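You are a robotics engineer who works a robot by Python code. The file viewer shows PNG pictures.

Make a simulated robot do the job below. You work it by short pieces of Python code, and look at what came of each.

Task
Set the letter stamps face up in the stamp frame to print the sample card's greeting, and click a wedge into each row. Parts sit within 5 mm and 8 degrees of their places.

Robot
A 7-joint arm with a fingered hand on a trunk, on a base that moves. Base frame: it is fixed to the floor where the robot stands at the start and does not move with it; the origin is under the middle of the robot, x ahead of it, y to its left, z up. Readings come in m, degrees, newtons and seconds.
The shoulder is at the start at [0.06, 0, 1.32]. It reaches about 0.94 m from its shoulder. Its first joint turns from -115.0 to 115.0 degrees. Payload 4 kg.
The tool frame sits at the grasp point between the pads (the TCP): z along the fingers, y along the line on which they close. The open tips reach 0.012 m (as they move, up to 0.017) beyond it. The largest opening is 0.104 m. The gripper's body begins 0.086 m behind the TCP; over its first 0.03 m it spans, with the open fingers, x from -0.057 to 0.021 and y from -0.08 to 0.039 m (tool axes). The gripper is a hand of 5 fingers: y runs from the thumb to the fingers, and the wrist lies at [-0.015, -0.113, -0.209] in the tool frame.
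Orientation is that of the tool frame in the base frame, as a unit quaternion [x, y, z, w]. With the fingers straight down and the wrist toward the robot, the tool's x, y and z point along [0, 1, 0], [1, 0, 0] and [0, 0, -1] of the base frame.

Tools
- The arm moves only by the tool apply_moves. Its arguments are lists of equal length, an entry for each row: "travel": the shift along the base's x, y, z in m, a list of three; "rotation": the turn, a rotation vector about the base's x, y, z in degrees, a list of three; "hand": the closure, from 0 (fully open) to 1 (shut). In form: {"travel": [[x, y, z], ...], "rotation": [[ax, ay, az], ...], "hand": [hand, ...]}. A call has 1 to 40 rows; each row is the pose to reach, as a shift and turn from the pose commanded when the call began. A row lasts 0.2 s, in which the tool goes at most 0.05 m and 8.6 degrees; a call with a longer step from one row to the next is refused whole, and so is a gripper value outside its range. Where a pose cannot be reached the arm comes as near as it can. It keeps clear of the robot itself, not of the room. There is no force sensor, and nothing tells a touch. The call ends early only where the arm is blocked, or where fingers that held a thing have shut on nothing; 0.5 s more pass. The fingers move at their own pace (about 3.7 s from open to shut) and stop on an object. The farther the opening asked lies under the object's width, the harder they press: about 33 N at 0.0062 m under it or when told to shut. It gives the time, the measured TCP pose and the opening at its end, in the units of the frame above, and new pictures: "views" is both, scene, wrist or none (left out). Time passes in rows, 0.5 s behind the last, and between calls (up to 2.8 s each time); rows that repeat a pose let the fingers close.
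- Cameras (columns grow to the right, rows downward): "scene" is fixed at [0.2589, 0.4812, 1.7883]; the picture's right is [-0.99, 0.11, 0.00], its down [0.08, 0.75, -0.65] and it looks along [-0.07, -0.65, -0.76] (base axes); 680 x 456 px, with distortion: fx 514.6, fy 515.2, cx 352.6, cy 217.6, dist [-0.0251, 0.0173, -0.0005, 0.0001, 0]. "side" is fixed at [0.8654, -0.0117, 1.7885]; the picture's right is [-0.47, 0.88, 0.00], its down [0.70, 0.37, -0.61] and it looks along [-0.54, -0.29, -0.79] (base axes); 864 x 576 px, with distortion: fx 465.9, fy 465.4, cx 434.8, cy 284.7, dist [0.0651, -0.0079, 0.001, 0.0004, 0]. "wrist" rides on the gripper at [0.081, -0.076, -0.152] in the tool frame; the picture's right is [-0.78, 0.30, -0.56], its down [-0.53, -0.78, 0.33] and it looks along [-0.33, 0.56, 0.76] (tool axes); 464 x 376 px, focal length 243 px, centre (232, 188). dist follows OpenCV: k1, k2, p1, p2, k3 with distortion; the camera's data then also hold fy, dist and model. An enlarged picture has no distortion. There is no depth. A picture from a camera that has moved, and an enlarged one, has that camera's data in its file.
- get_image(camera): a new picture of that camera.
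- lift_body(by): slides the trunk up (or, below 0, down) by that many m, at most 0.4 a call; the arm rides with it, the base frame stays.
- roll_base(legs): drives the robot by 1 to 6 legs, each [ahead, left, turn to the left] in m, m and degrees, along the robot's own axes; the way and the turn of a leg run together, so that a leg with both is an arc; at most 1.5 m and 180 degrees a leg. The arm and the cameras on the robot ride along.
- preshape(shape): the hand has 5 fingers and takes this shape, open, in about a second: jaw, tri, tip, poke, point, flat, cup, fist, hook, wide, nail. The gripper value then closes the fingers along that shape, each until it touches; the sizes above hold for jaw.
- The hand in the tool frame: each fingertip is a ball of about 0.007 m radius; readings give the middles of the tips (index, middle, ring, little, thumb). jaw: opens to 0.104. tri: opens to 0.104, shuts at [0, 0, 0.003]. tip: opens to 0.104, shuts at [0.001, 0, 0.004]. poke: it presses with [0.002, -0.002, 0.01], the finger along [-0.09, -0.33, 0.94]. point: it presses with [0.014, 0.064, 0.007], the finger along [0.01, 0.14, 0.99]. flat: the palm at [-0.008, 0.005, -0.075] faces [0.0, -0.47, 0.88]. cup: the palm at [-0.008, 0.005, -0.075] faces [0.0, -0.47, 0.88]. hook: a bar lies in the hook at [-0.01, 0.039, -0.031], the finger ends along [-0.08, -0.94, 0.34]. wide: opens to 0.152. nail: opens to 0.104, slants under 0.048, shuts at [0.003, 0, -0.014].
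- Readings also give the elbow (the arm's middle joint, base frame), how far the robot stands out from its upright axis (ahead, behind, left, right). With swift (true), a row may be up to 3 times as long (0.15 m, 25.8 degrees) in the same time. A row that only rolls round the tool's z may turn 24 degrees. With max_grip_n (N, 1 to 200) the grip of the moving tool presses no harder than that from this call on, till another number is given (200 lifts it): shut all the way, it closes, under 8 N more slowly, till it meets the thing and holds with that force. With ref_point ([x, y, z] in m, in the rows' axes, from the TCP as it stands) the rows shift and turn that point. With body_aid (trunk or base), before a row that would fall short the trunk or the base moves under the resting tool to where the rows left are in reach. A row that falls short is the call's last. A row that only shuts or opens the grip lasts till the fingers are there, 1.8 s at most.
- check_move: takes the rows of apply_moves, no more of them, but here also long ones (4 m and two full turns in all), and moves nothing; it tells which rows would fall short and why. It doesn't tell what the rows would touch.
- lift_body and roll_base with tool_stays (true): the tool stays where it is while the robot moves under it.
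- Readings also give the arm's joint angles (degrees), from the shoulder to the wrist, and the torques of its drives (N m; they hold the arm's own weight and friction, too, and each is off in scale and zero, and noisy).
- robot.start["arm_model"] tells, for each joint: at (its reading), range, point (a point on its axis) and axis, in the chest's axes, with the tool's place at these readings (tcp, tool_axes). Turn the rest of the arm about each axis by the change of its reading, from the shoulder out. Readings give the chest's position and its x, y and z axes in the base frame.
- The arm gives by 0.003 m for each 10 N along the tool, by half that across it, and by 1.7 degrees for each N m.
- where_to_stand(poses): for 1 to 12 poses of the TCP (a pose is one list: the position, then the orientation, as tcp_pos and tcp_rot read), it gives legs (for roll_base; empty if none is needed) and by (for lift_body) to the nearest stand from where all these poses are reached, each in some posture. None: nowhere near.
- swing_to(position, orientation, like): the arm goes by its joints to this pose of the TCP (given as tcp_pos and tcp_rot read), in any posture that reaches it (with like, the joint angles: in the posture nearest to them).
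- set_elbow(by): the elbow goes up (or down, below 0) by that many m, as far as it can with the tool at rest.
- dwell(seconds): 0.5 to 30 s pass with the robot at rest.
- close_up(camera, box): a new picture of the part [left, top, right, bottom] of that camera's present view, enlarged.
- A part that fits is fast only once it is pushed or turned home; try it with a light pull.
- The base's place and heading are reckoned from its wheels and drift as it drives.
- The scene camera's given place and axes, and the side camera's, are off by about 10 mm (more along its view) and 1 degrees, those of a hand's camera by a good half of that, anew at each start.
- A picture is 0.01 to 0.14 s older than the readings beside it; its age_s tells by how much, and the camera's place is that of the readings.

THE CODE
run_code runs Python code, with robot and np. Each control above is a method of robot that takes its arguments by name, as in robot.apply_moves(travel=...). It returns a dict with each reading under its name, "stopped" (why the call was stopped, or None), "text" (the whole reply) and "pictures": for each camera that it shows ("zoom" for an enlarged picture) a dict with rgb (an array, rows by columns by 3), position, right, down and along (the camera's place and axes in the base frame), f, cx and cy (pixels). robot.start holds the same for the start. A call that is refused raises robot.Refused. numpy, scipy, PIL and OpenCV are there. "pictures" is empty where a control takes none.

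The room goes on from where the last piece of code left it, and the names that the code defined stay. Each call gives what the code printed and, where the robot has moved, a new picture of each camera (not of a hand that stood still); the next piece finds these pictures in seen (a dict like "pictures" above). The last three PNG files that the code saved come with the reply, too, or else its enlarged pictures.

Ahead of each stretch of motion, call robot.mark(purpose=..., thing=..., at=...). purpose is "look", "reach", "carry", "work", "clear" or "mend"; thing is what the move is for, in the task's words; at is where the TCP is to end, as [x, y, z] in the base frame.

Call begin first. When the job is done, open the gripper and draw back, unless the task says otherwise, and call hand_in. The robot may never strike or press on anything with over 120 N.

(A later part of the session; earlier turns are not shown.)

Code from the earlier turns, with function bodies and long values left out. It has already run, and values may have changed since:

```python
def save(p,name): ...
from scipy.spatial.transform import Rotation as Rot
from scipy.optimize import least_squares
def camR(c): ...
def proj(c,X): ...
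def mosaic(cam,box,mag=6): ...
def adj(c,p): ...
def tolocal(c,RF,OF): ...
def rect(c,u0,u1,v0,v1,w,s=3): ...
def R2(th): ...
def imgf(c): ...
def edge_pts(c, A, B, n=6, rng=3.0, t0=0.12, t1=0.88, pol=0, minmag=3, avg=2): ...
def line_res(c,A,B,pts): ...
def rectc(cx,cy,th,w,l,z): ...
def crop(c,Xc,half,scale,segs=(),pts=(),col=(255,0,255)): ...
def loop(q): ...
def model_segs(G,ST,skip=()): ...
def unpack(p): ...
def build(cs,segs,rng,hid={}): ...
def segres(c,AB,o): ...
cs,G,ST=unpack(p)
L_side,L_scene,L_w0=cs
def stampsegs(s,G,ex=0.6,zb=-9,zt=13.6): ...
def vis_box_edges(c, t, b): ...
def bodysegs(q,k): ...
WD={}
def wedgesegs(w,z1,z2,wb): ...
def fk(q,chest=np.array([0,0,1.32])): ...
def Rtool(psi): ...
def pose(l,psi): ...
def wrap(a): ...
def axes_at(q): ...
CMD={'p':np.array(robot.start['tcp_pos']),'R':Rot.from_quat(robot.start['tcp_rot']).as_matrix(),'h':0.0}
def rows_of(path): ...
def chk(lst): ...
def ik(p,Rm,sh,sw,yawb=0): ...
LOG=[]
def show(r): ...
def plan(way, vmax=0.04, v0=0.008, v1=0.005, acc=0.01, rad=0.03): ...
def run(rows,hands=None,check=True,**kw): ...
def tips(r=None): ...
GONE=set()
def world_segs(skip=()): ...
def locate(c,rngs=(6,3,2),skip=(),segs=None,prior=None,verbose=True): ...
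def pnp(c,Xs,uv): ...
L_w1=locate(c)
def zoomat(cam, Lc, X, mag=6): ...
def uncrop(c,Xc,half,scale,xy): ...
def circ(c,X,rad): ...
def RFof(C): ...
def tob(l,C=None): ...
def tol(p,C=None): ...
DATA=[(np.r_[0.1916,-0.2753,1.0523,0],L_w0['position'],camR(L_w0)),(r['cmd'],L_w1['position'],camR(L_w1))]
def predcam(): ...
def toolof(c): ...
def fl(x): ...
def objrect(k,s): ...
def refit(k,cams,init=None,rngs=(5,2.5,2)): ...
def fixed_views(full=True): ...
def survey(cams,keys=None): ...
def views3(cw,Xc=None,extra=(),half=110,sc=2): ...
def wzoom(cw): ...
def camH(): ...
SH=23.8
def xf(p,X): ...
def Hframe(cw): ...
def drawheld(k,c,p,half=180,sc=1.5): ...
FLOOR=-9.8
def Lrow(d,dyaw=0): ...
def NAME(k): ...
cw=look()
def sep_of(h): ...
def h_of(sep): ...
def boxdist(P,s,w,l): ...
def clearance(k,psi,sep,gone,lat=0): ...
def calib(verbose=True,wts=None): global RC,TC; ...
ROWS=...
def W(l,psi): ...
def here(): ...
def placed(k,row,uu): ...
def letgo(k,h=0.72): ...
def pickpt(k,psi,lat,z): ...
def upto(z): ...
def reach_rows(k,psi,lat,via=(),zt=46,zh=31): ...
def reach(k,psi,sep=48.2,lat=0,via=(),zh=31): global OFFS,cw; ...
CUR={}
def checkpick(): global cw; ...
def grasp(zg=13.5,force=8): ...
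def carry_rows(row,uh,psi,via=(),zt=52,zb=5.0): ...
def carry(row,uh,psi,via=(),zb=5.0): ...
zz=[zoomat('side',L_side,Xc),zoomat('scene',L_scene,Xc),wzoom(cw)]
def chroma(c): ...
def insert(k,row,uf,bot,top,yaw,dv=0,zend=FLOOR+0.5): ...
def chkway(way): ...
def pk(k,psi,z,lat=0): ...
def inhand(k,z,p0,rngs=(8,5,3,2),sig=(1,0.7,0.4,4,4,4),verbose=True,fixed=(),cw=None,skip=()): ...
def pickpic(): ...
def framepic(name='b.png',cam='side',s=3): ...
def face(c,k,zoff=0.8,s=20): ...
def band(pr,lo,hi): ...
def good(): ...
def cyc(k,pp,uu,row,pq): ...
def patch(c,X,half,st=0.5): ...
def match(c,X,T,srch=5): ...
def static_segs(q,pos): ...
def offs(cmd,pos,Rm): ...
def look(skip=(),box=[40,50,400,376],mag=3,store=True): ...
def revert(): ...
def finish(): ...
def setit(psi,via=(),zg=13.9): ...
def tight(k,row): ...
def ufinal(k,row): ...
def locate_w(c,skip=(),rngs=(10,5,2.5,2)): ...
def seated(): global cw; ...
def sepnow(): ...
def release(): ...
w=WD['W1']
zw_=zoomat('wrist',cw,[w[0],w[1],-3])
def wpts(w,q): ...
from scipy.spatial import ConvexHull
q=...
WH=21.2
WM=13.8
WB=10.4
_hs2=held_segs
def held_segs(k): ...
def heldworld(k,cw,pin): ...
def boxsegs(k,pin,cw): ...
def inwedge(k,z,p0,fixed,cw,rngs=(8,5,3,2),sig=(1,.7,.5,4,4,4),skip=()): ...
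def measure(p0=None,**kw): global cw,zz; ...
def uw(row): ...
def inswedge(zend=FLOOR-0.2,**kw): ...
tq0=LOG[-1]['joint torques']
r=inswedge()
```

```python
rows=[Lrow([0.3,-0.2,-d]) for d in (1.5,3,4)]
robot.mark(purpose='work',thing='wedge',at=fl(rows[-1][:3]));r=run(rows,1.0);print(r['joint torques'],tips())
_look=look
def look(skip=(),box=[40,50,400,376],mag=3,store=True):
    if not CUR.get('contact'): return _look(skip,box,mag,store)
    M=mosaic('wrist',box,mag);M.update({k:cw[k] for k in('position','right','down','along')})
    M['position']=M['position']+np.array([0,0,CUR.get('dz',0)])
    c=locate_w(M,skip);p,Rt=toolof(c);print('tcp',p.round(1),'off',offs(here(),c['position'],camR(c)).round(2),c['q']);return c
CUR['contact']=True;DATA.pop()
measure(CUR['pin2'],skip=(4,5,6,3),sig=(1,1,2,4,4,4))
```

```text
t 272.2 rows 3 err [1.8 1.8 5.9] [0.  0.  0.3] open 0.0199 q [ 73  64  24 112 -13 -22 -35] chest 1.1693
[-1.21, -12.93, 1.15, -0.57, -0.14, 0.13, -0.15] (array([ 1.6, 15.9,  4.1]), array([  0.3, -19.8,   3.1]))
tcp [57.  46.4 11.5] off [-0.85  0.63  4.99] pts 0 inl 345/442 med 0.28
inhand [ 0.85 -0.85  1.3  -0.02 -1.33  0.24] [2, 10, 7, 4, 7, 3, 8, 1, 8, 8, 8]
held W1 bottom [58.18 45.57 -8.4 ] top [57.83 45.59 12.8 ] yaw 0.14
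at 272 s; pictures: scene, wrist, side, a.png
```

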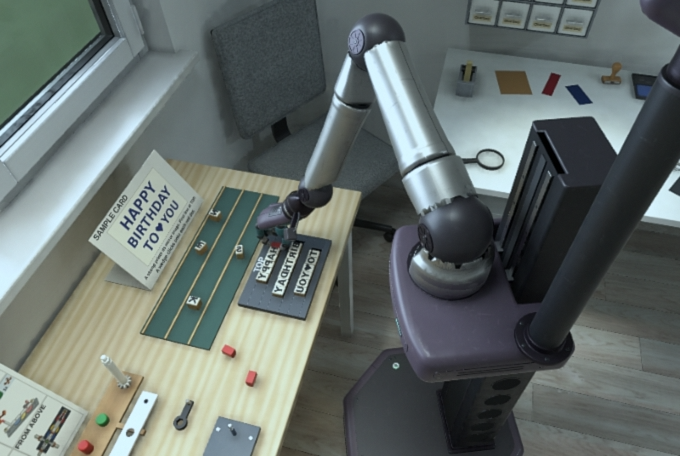

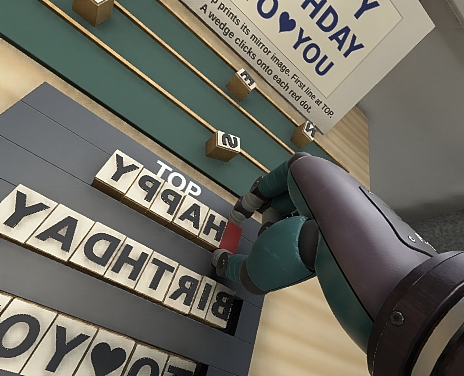

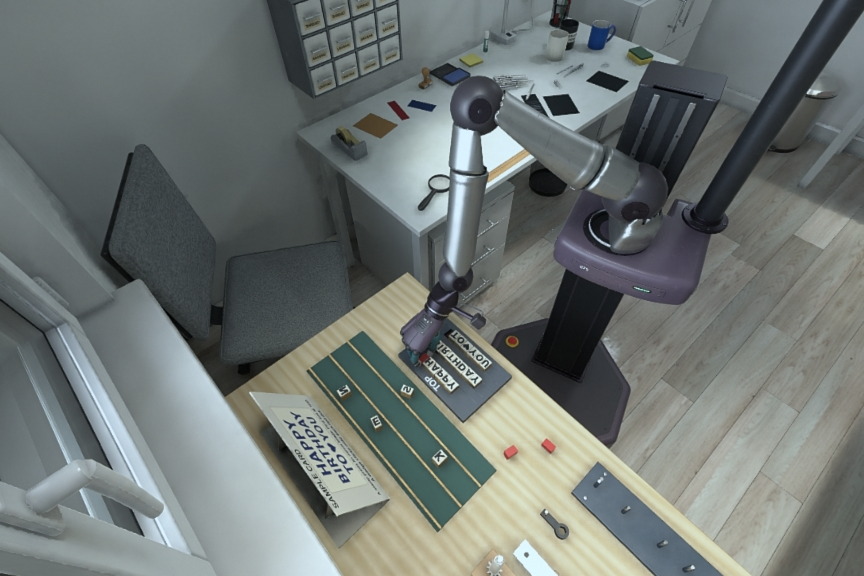

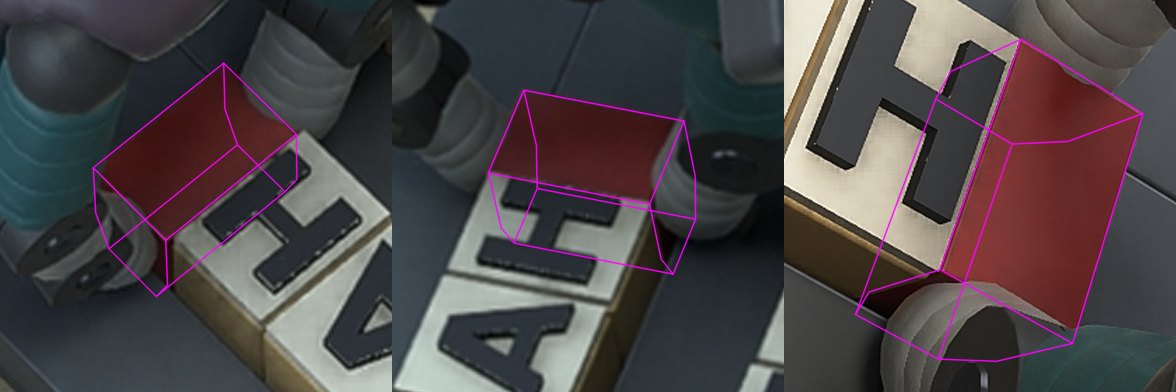

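```python
def Lto(l,psi=0): return np.r_[W(l,psi)[0],CMD['yaw']]
a=Lrow([0,0,5]);up=Lto([uw('1')+1.0,G['v1'],28])
robot.mark(purpose='clear',thing='wedge',at=fl(up[:3]))
r=run([a,a,a+(up-a)*0.3,a+(up-a)*0.75,up],[1,0.71,0.71,0.71,0.71]);CUR['contact']=False
def wedgepose(k,row,p0=None,show=True):
    global cw,zz
    cw=look(skip=[k]);X=np.array([uw(row),G['v'+row],12]);zz=[zoomat('side',L_side,X),zoomat('scene',L_scene,X),zoomat('wrist',cw,X)]
    red=[]
    for o in zz:
        f_=imgf(o);a=dict(o);a['_f']=np.repeat((f_[...,0]-f_[...,1])[...,None],3,2);red.append(a)
    p=np.r_[X,0,0,0] if p0 is None else p0.copy();q0=p.copy();tl=loop(rectc(0,0,0,*WD[k][3:5],0))
    for rng in (8,5,3,2):
        ob=[]
        for o,o0 in zip(red,zz):
            for j,(A,B) in enumerate(tl[:3]):
                far=(o['position']-X)@np.array([[0,-1,0],[1,0,0],[0,1,0]][j])<0
                ob.append((o,A,B,edge_pts(o,xf(p,A),xf(p,B),8,rng*(1.6 if o0 is zz[2] else 1),.15,.85,pol=1,minmag=10 if far else 5,avg=1)))
        def f(x): return [line_res(o,xf(x,A),xf(x,B),q) for o,A,B,q in ob]
        for it in range(4):
            e=np.concatenate(f(p));w_=1/np.sqrt(1+(e/(max(.5,rng/5)*(3 if it==0 else 1)))**2)
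            p=least_squares(lambda x:np.r_[w_*np.concatenate(f(x)),(x-q0)/[2,2,2,2,2,3]],p).x
    print('wedge top',p.round(2),[int((abs(a)<.8).sum()) for a in f(p)])
    sg=[(xf(p,A),xf(p,B)) for A,B in tl]
    if show: save(np.hstack([crop(zz[0],X,60,3,sg),crop(zz[1],X,60,3,sg),crop(zz[2],X,120,1.5,sg)]),'a.png')
    return p
pw=wedgepose('W1','1')
```

```text
t 274.4 rows 5 err [1.6 0.5 1.5] [0.2 0.1 0.1] open 0.0312 q [ 74  62  25 114 -12 -20 -34] chest 1.1702
tcp [58.5 45.2 27.8] off [-0.8   0.14 -0.16] rot [-0.2  0.4  0.2] pts 0 inl 371/479 med 0.26
wedge top [58.26 44.74 12.25  0.62 -0.04  0.49] [8, 8, 1, 6, 8, 8, 4, 8, 8]
at 274 s; pictures: scene, wrist, side, a.png
```

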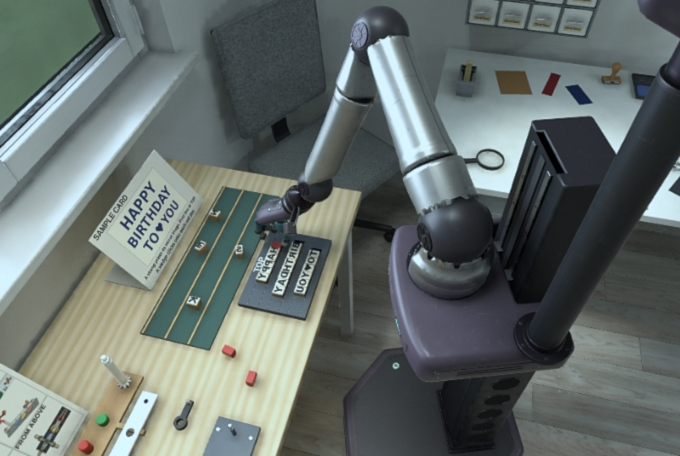

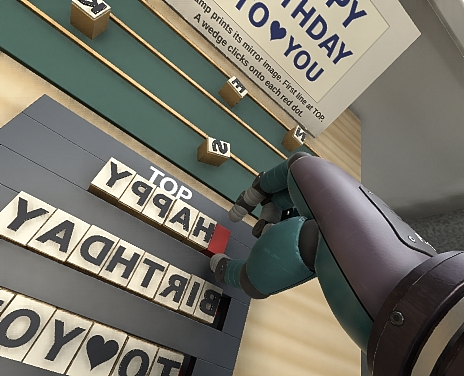

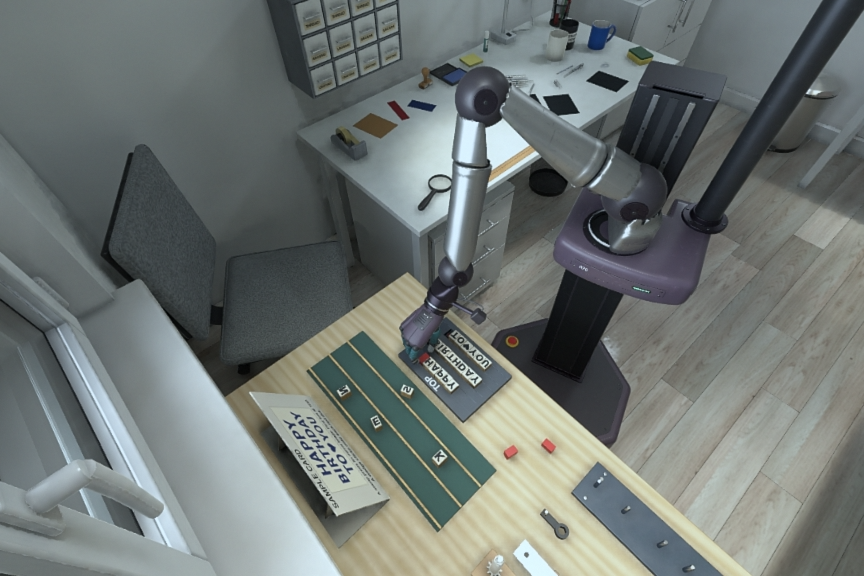

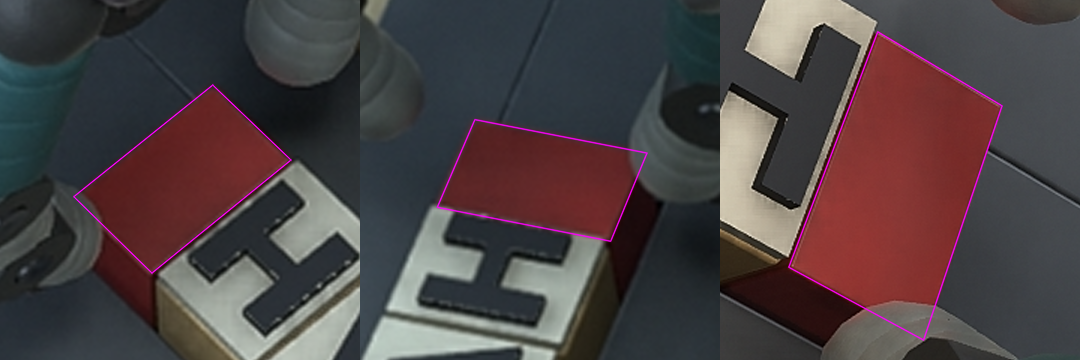

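```python
def press(row,depth=7.5):
    p=Hframe(cw)[0];d=np.array([uw(row)+0.9,G['v'+row],12.2+10.8])-p
    rows=[here(),Lrow(d*[1,1,.6]),Lrow(d),Lrow(d-[0,0,depth*.4]),Lrow(d-[0,0,depth*.8]),Lrow(d-[0,0,depth])]
    robot.mark(purpose='work',thing='wedge',at=fl(Lrow(d)[:3]));r=run(rows,1.0);print(r['joint torques'],tips())
press('1');CUR.update(contact=True,dz=-5)
pw2=wedgepose('W1','1',pw)
```

```text
t 277.3 rows 6 err [1.3 0.6 8.6] [0.  0.  0.1] open 0.0002 q [ 74  63  25 113 -13 -20 -34] chest 1.1696
[-0.45, -11.02, 0.75, -0.2, -0.18, 0.51, -0.23] (array([1.9, 4.3, 3.9]), array([-0.3, -5.1,  3.4]))
tcp [59.7 45.2 23.3] off [-0.31  0.27  7.58] pts 0 inl 360/472 med 0.26
wedge top [58.26 44.57 12.2   1.82  0.13 -0.69] [4, 0, 0, 3, 0, 3, 8, 0, 3]
at 277 s; pictures: scene, wrist, side, a.png
```

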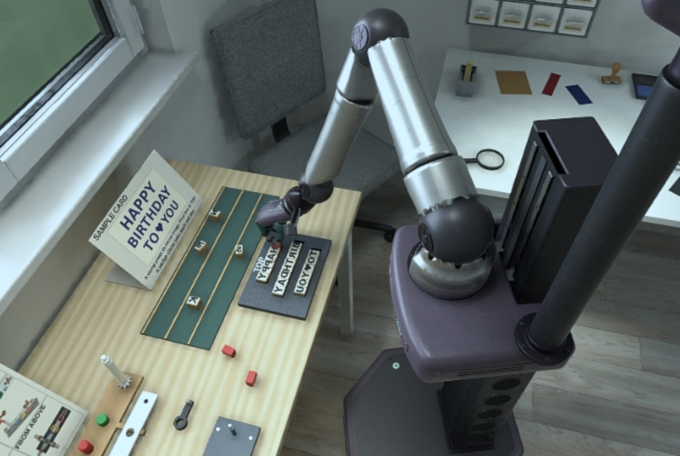

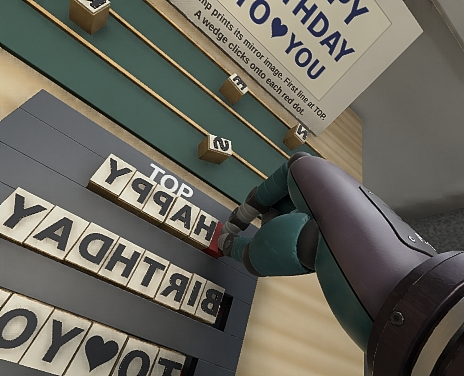

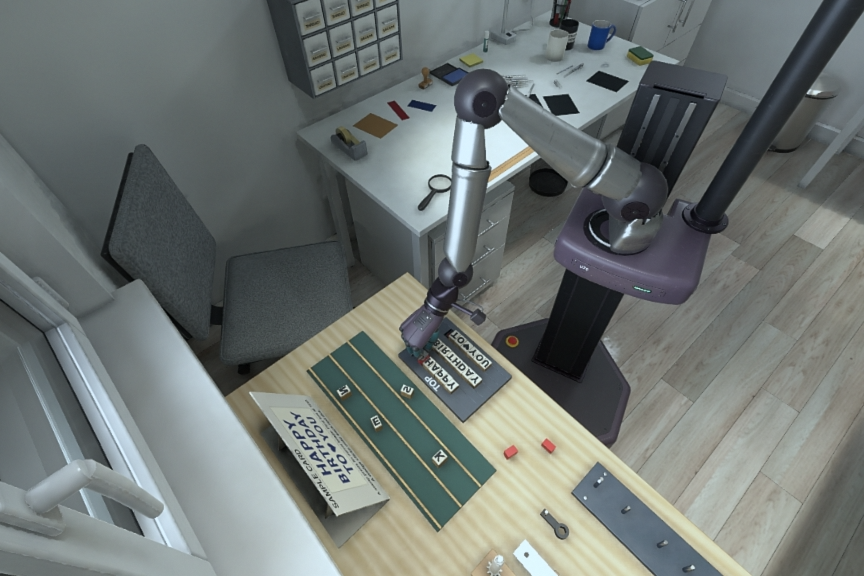

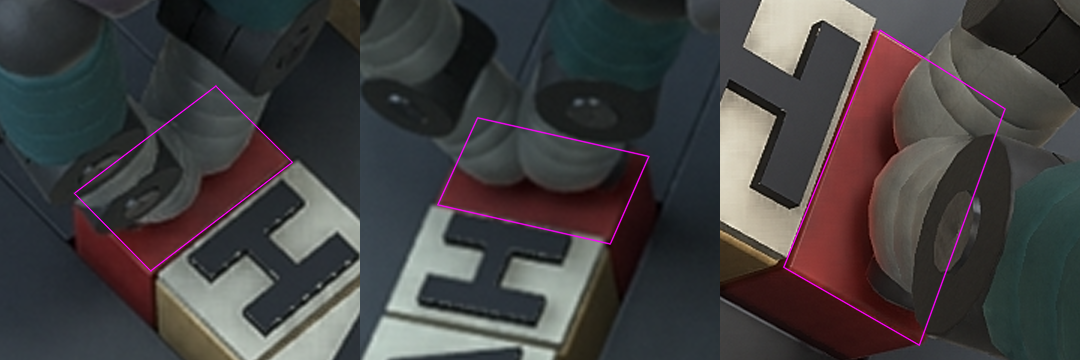

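```python
def straddle(row):
    up=Lto([uw(row)+0.6,G['v'+row],26]);dn=Lto([uw(row)+0.5,G['v'+row],12.9]);a=here()
    robot.mark(purpose='reach',thing='wedge',at=fl(dn[:3]))
    run([a+(up-a)*.6,up,up,up+(dn-up)*.35,up+(dn-up)*.8,dn],[1,1,.72,.72,.72,.72]);CUR['contact']=False;print(tips())
straddle('1')
pw2=wedgepose('W1','1',pw);z_before=zz
```

```text
t 279.6 rows 6 err [-1.1 -0.   1.8] [0.2 0.1 0. ] open 0.0301 q [ 74  64  24 113 -13 -21 -34] chest 1.1699
(array([ 0.5, 20.8,  3.8]), array([  0. , -22.9,   3.2]))
tcp [58.3 44.5 13. ] off [-0.49 -0.61  0.06] rot [-0.2  0.4  0.2] pts 0 inl 349/450 med 0.28
wedge top [58.38 44.75 12.11  0.82  0.45  0.51] [8, 8, 7, 8, 8, 8, 7, 8, 8]
at 280 s; pictures: scene, wrist, side, a.png
```

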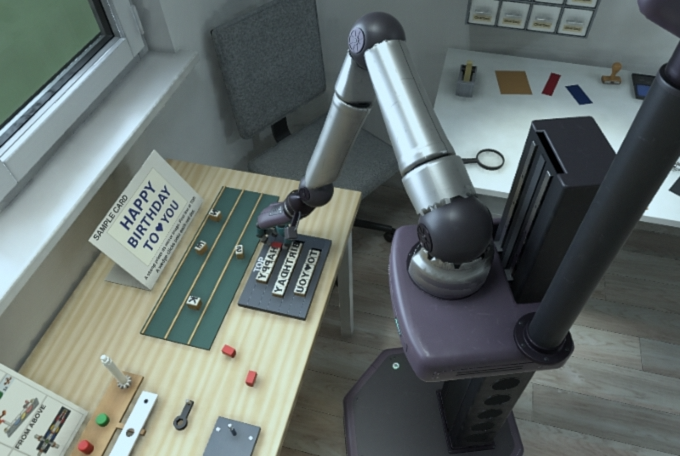

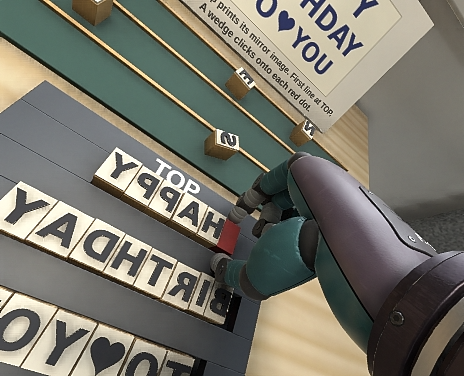

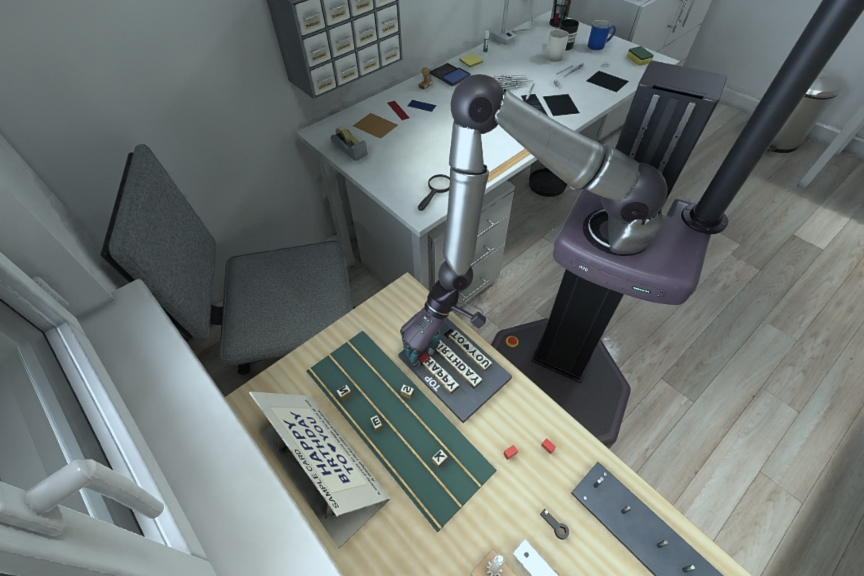

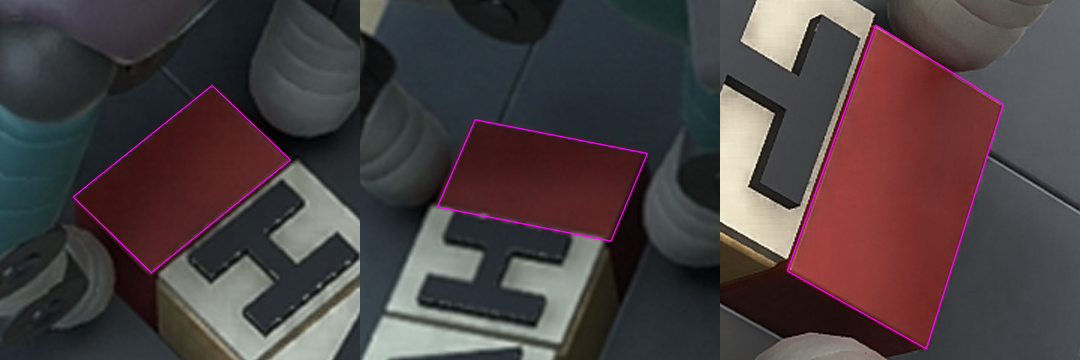

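```python
def pull(base=0,first=True):
    rows=[Lrow([0,0,base]),Lrow([0,0,base+1.1]),Lrow([0,0,base+2.2])]
    robot.mark(purpose='work',thing='wedge',at=fl(rows[-1][:3]));r=run(rows,0.84,max_grip_n=3);print(r['joint torques'],tips());CUR.update(contact=True,dz=0.5)
print(LOG[-1]['joint torques'])
pull();pw3=wedgepose('W1','1',pw2)
```

```text
[0.35, -17.22, 3.34, -1.33, -0.47, -0.71, -0.09]
t 281.0 rows 3 err [ 0.7  0.5 -0.2] [0.2 0.1 0. ] open 0.0224 q [ 74  64  24 113 -13 -21 -34] chest 1.1698
[0.02, -18.79, 4.1, -0.79, -0.39, -0.69, 0.02] (array([ 0.4, 19.7,  3.9]), array([ -0.1, -19. ,   2.6]))
tcp [58.4 44.3 13.9] off [-0.43 -0.76 -1.18] pts 0 inl 351/452 med 0.28
wedge top [58.39 44.86 12.02  0.02  0.24  0.1 ] [4, 8, 2, 2, 8, 5, 1, 8, 3]
at 281 s; pictures: scene, wrist, side, a.png
```

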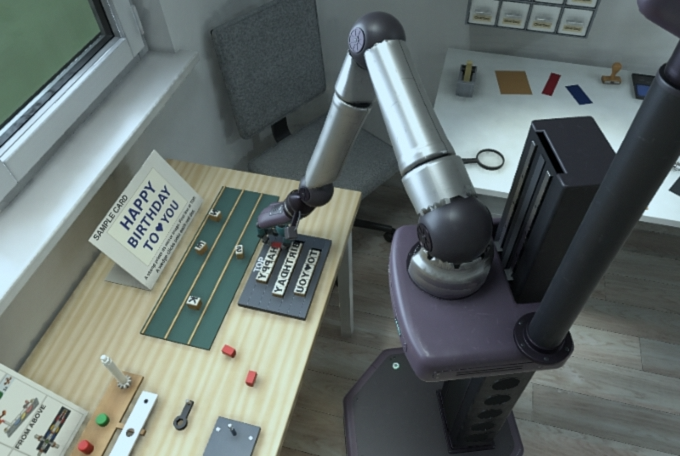

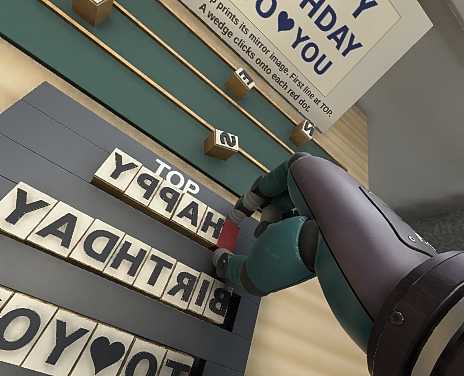

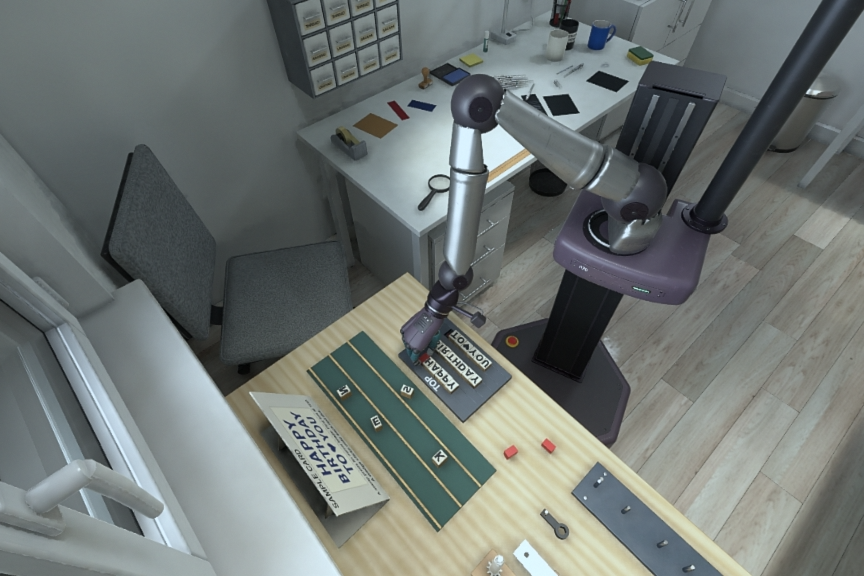

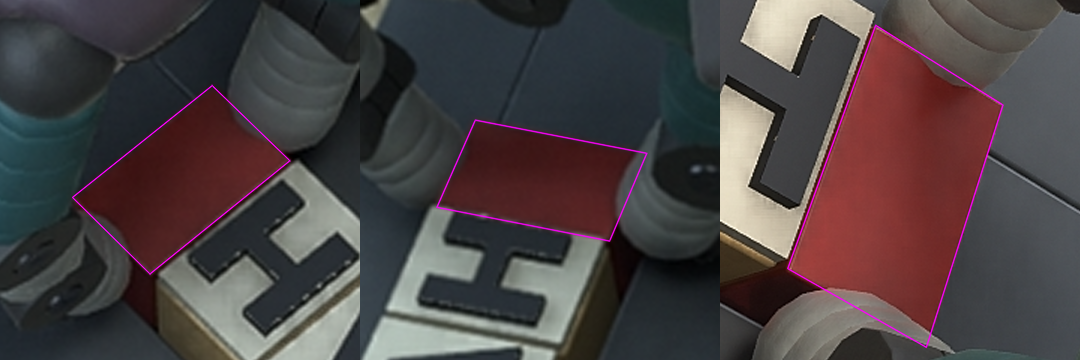

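```python
def wdone(k,row,p):
    WD[k][:3]=[p[0],p[1],p[5]];WD[k][5]=p[2];GONE.discard(k);CUR['contact']=False;CUR['new']=[]
    robot.mark(purpose='clear',thing='wedge',at=fl(CMD['p']));run([here()],0.715,check=False,max_grip_n=8);print(tips())
wdone('W1','1',pw2)
reach('W2',WD['W2'][2],48.5,zh=23);assert CUR['ok']
WH=21.8
grasp(7.7);carry('2',uw('2')+0.3,0,zb=14)
```

```text
t 282.5 rows 1 err [-0.5  1.4  1.2] [0.2 0.1 0. ] open 0.0281 q [ 74  64  24 113 -13 -21 -34] chest 1.1699
(array([ 0.4, 22. ,  3.9]), array([  0.2, -22.3,   2.9]))
t 285.5 rows 12 err [0.6 2.8 1.8] [0. 0. 0.] open 0.0302 q [ 23  63  28 117  45 -49 -32] chest 1.1695
tcp [-232.2   53.    23.1] off [-2.18 -0.92  0.14] rot [0.1 0.4 0.1] pts 4 inl 118/128 med 0.29
target W2 [-230.11   53.92  -11.23] moved [-0.06 -0.01 -0.16] n 19 (array([ 0.4, 22.2,  4.7]), array([  0.1, -23.5,   3.4]))
t 288.0 rows 5 err [-0.3  2.6  2.1] [0. 0. 0.] open 0.0194 q [ 23  66  27 116  43 -49 -31] chest 1.1695
tips [ 0.  16.4  4.4] [ -0.2 -19.5   2.9]
t 291.1 rows 13 err [1.2 0.9 1. ] [-0.1  0.1 -0.1] open 0.0194 q [ 83  60  25 119 -24 -21 -30] chest 1.169
tcp [84.5 -3.9 35.3] off [-0.42 -0.2   0.45] rot [ 0.   0.3 -0.1] pts 0 inl 432/552 med 0.29
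inhand [-0.93 -1.24 -0.13  0.62 -1.21 -0.39] [3, 9, 5, 4, 7, 6, 10, 2, 8, 3, 3, 2, 7, 5, 4]
held W2 bottom [83.88 -4.94 13.42] top [83.56 -5.17 35.22] yaw -0.51
at 291 s; pictures: scene, wrist, side, a.png
```

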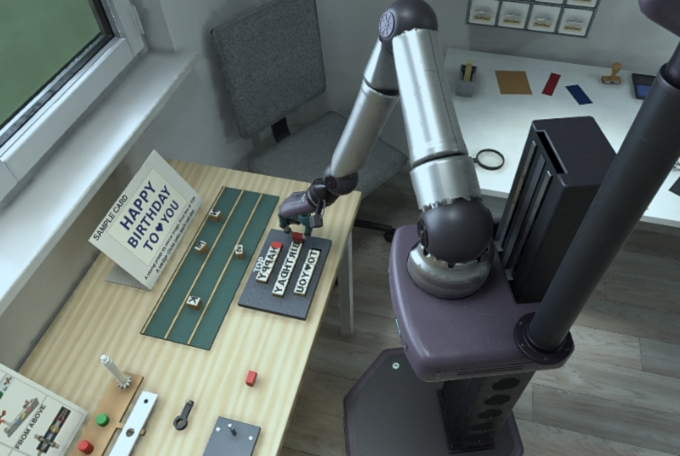

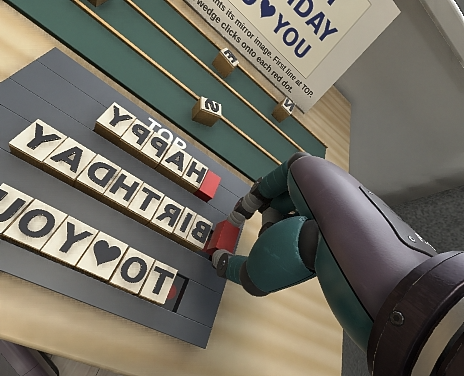

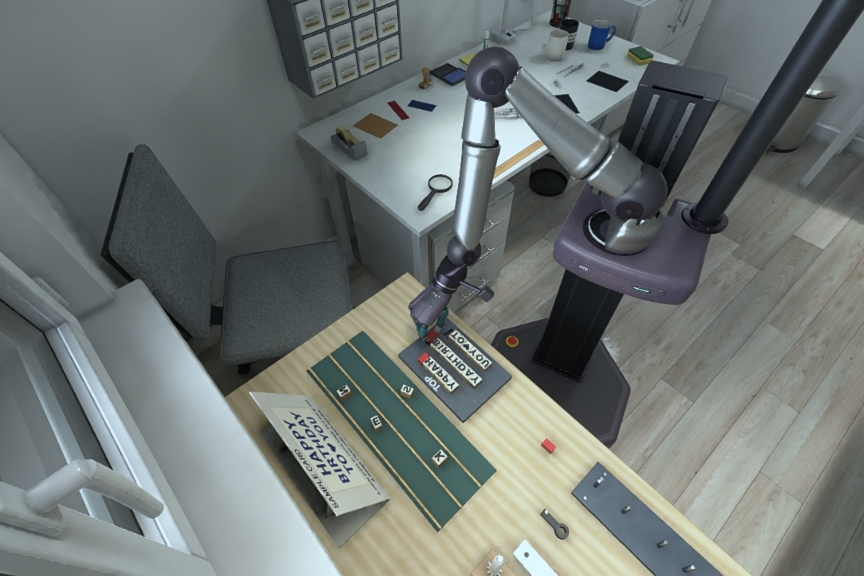

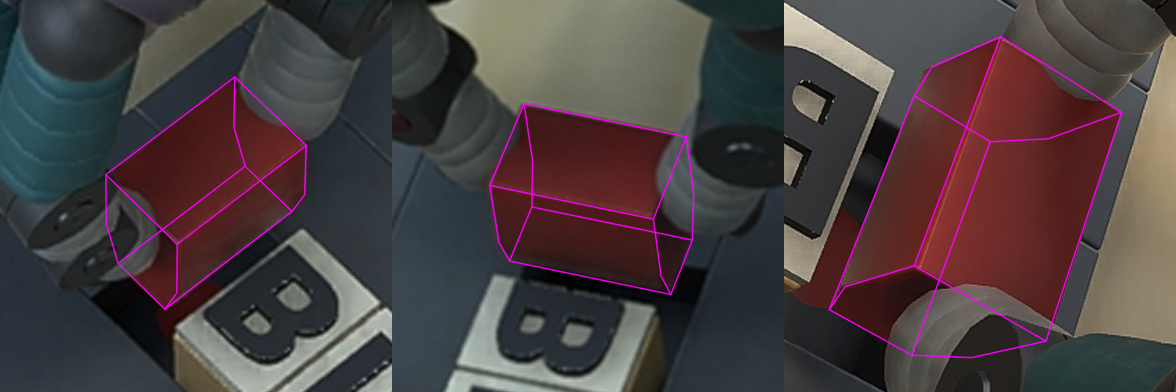

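```python
def inswedge(extra=5.0):
    k,row=CUR['k'],CUR['row'];b,t,y=CUR['held'];e=revert();b=b+e;t=t+e
    du=uw(row)+0.2-(b[0]+t[0])/2;dv=G['v'+row]-0.15-b[1];dy=-((y+45)%90-45);assert abs(du)<3.5 and abs(dv)<3 and abs(dy)<4
    zs=[b[2]-2.5,6,1.5,-2,-5.5,-8.5,FLOOR-extra*.3,FLOOR-extra*.7,FLOOR-extra]
    rows=[Lrow([du+(0.4 if z>0 else 0),dv,z-b[2]],dy) for z in zs]
    robot.mark(purpose='work',thing='wedge',at=fl(rows[-1][:3]+[0,0,extra/1000]));tq=LOG[-1]['joint torques'];r=run(rows,1.0);print(tq,r['joint torques'],tips())
    CUR.update(contact=True,dz=FLOOR-b[2]+0.3)
inswedge();pw=wedgepose('W2','2')
```

```text
t 293.3 rows 9 err [ 0.3 -0.2  6.4] [-0.  -0.2 -0.2] open 0.0202 q [ 83  64  24 116 -24 -22 -33] chest 1.1698
[-0.19, -16.19, 3.25, -1.29, -0.4, -0.78, -0.1] [-0.11, -12.6, 1.52, -0.25, -0.31, 0.42, -0.14] (array([ 0. , 16.4,  4.4]), array([ -0.9, -19. ,   2.6]))
tcp [85.6 -2.8 11.3] off [-0.08  0.17  4.32] pts 0 inl 392/515 med 0.32
wedge top [85.13 -4.23 12.06  0.58 -0.34  1.03] [2, 8, 5, 1, 8, 5, 2, 8, 3]
at 293 s; pictures: scene, wrist, side, a.png
```

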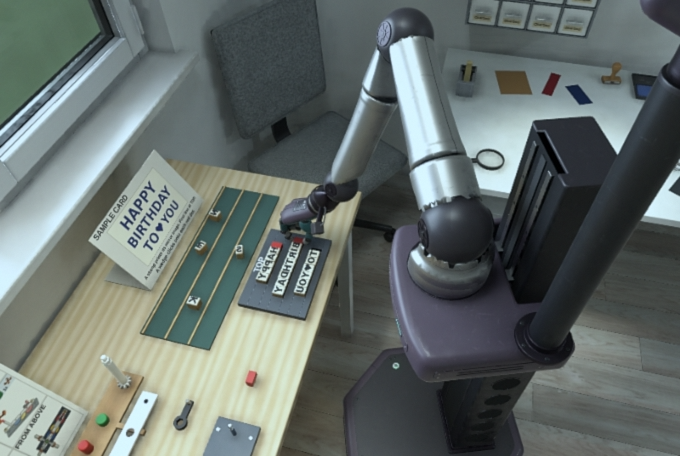

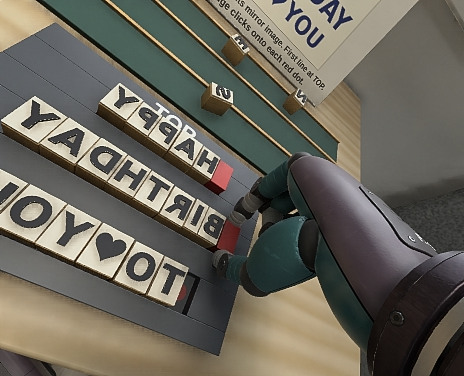

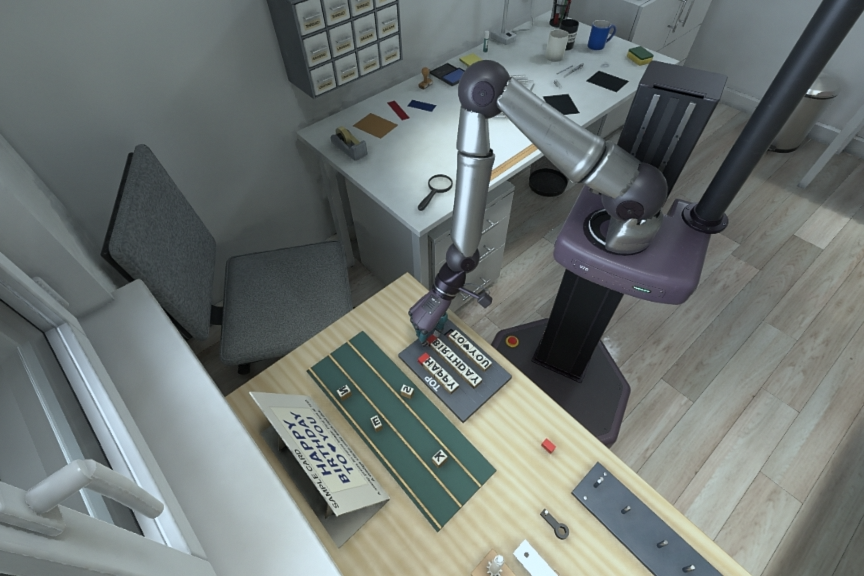

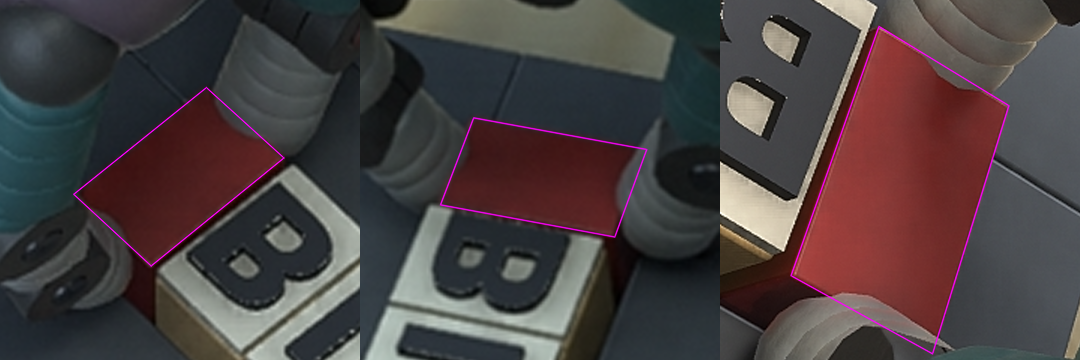

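```python
def pull2():
    o=offs(here(),cw['position'],camR(cw))[2]
    rows=[Lrow([0,0,z]) for z in (o*.55,o,o+1.3,o+2.6)]
    robot.mark(purpose='work',thing='wedge',at=fl(rows[-1][:3]));r=run(rows,0.84,max_grip_n=3);print(r['joint torques'],tips());CUR.update(contact=True,dz=1.3)
pull2();pw3=wedgepose('W2','2',pw)
```

```text
t 294.8 rows 4 err [0.5 0.1 0.5] [ 0.1 -0.1 -0.2] open 0.0164 q [ 83  64  24 117 -24 -22 -32] chest 1.1691
[-0.43, -17.24, 3.98, -0.44, -0.42, -0.66, -0.05] (array([ 0.3, 17.2,  5.1]), array([ -0.1, -20.2,   2.7]))
tcp [85.7 -2.9 13.1] off [ 0.    0.08 -0.78] pts 0 inl 391/516 med 0.31
wedge top [85.17 -4.13 11.97  0.42 -0.24  1.03] [3, 8, 3, 2, 8, 5, 2, 8, 3]
at 295 s; pictures: scene, wrist, side, a.png
```

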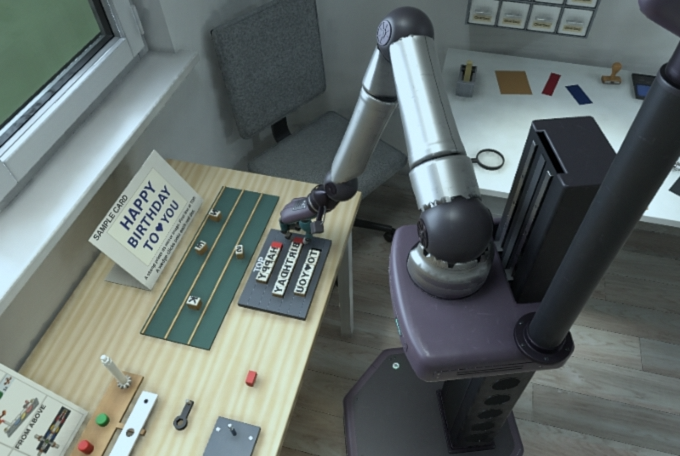

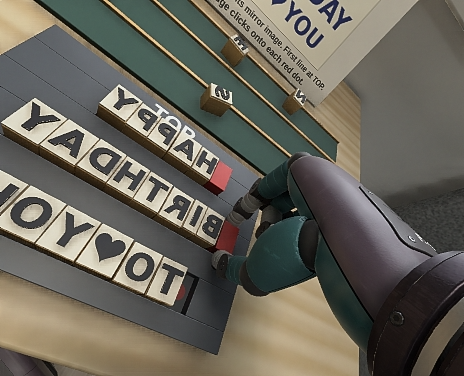

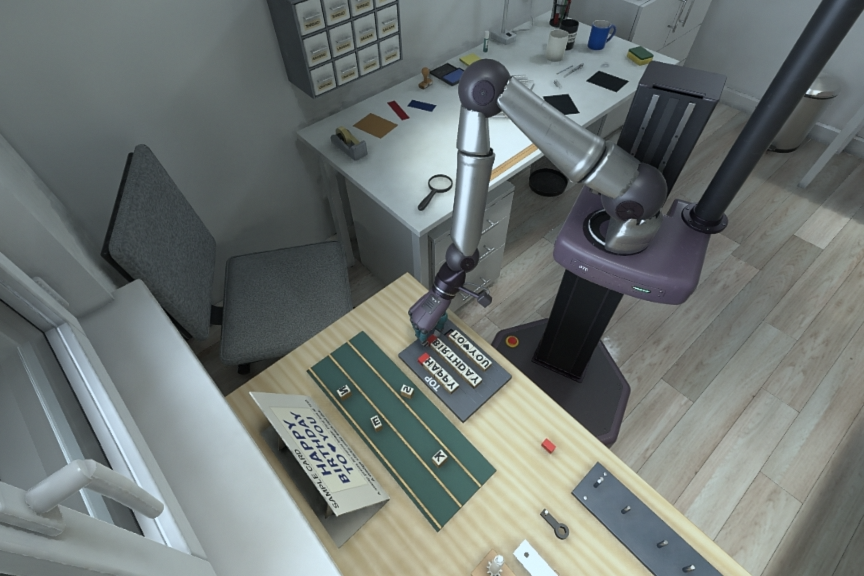

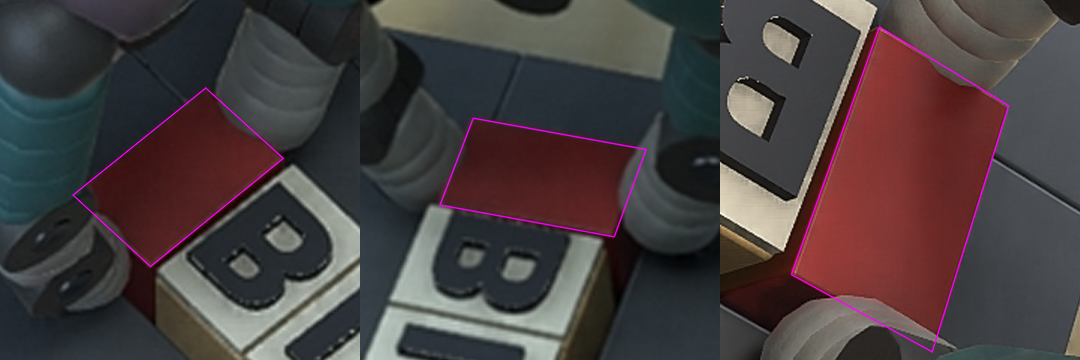

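```python
wdone('W2','2',pw3)
reach('W3',WD['W3'][2]-180,48.5,zh=23);assert CUR['ok']
grasp(7.8);carry('3',uw('3')+0.4,0,zb=14.5)
```

```text
t 296.2 rows 1 err [0.7 0.4 0.9] [ 0.1  0.1 -0. ] open 0.0297 q [ 83  64  24 117 -24 -22 -32] chest 1.1692
(array([-0.6, 22.3,  3.9]), array([ -0.3, -23.2,   2.8]))
t 300.4 rows 16 err [0.3 0.4 1. ] [-0.  -0.1  0.1] open 0.0314 q [ 14  76  46  97 103 -82   0] chest 1.1699
tcp [-275.4  -14.6   22.6] off [-0.04  0.79 -0.41] rot [0.4 0.1 0.1] pts 0 inl 342/409 med 0.17
target W3 [-275.27  -15.59   91.16] moved [ 0.07 -0.2  -0.05] n 21 (array([ 0.3, 22.8,  4.7]), array([ -0.9, -24.7,   3.1]))
t 303.0 rows 5 err [1.2 1.5 0.5] [-0.  -0.1  0.1] open 0.0226 q [ 14  78  45  96 102 -81   1] chest 1.1699
tips [ 0.8 17.7  4. ] [  0.  -17.6   3. ]
t 307.5 rows 16 err [0.5 0.1 0.5] [0.2 0.1 0. ] open 0.0226 q [ 82  57  18 126 -33 -28 -23] chest 1.1703
tcp [ 71.2 -52.6  34.5] off [-0.16  0.1  -1.16] rot [-0.2  0.4  0.1] pts 0 inl 498/597 med 0.27
inhand [-0.11  0.29  0.16 -0.85 -0.27 -0.9 ] [1, 10, 5, 2, 8, 6, 9, 4, 7, 1, 1, 2, 8, 4, 1]
held W3 bottom [ 71.03 -52.76  12.85] top [ 71.11 -52.34  34.64] yaw -0.82
at 308 s; pictures: scene, wrist, side, a.png
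```

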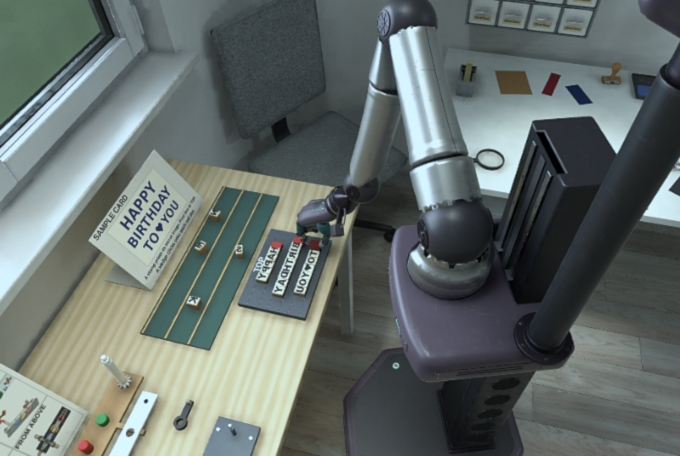

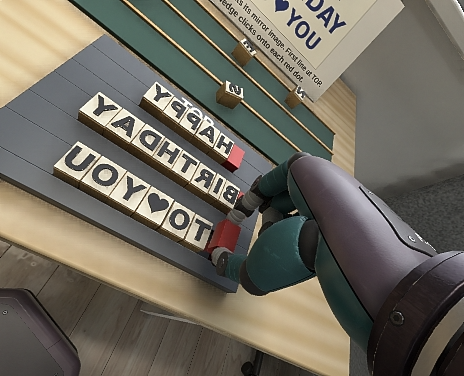

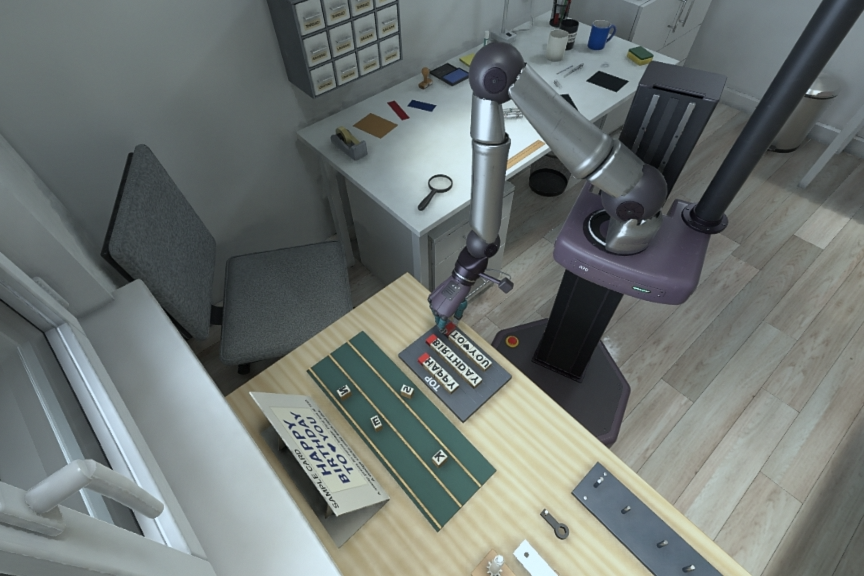

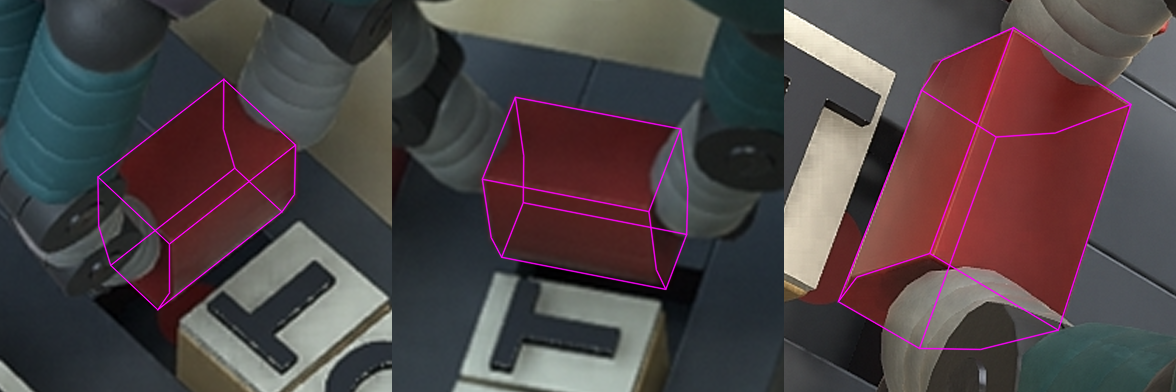

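```python
inswedge(5.5);pw=wedgepose('W3','3')
```

```text
t 309.6 rows 9 err [1.4 0.2 5.1] [ 0.1  0.2 -0.2] open 0.0233 q [ 81  62  16 124 -33 -30 -24] chest 1.1707
[-0.61, -16.29, 2.62, 0.05, -0.24, -0.66, -0.02] [-1.55, -12.62, 1.7, 0.38, -0.25, -0.21, -0.15] (array([ 1.1, 16.8,  2.8]), array([  0.2, -19.3,   2.4]))
tcp [ 70.7 -52.1  10.8] off [-0.56  0.96  3.68] pts 0 inl 462/585 med 0.30
wedge top [ 70.84 -52.74  11.87  -2.15  -1.02  -0.8 ] [2, 7, 0, 1, 8, 3, 0, 8, 3]
at 310 s; pictures: scene, wrist, side, a.png
```

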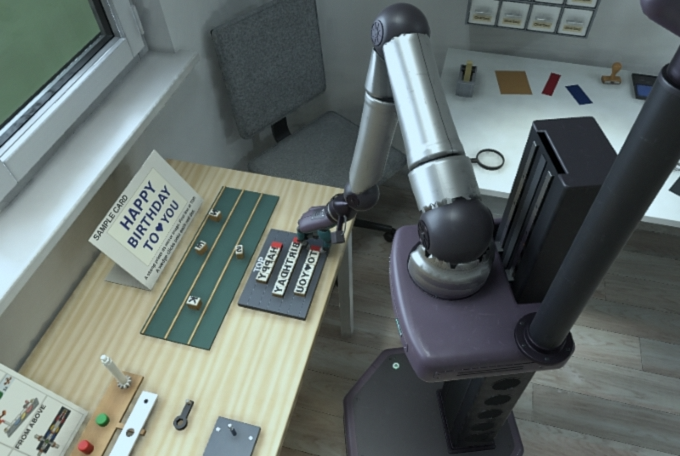

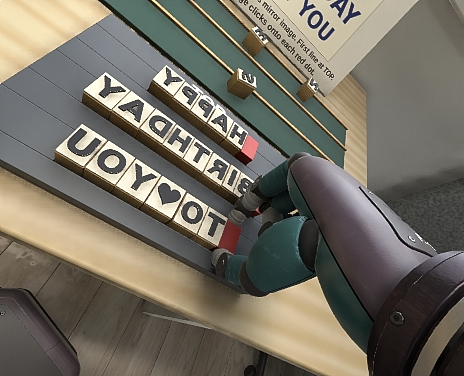

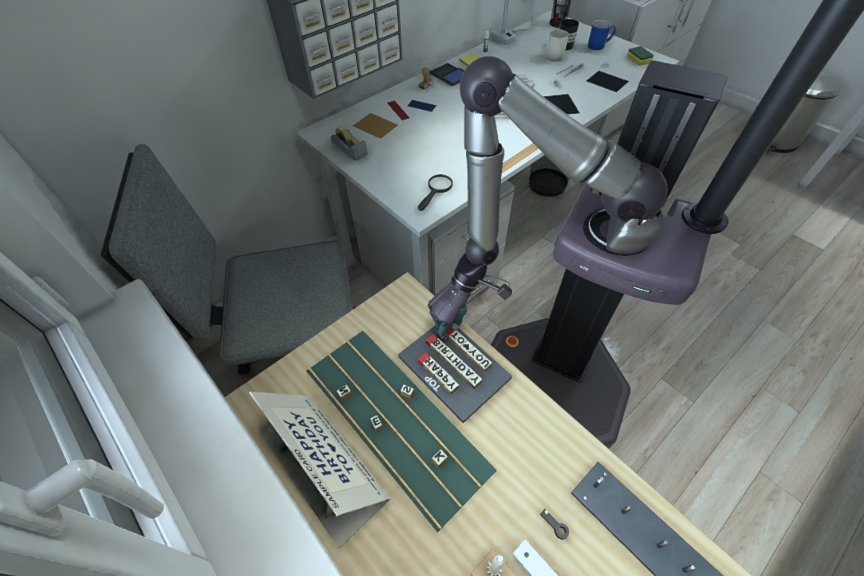

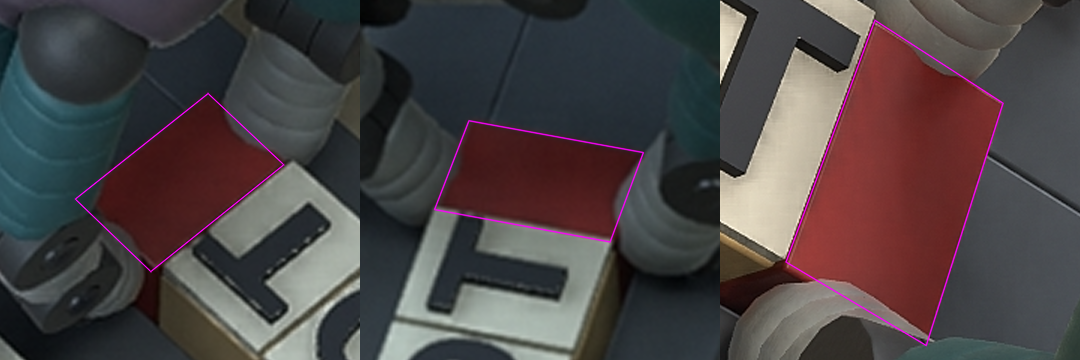

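```python
def pull2(up=3.2):
    o=offs(here(),cw['position'],camR(cw))[2]
    rows=[Lrow([0,0,z]) for z in (o*.55,o,o+up/2,o+up)]
    robot.mark(purpose='work',thing='wedge',at=fl(rows[-1][:3]));r=run(rows,0.84,max_grip_n=3);print(r['joint torques'],tips());CUR.update(contact=True,dz=1.5)
pull2();pw3=wedgepose('W3','3')
```

```text
t 311.1 rows 4 err [ 0.9  1.7 -0.1] [ 0.3  0.2 -0.2] open 0.0207 q [ 81  61  16 124 -33 -30 -24] chest 1.1681
[-0.05, -17.4, 3.27, -0.23, -0.49, -1.23, -0.04] (array([ 0.2, 17.5,  3.9]), array([ -0.2, -18.4,   2.8]))
tcp [ 70.3 -52.5  12.8] off [-0.98  0.53 -1.22] pts 0 inl 470/581 med 0.30
wedge top [ 70.91 -53.06  11.86  -0.37  -0.19   0.06] [4, 7, 2, 1, 8, 6, 1, 8, 5]
at 311 s; pictures: scene, wrist, side, a.png
```

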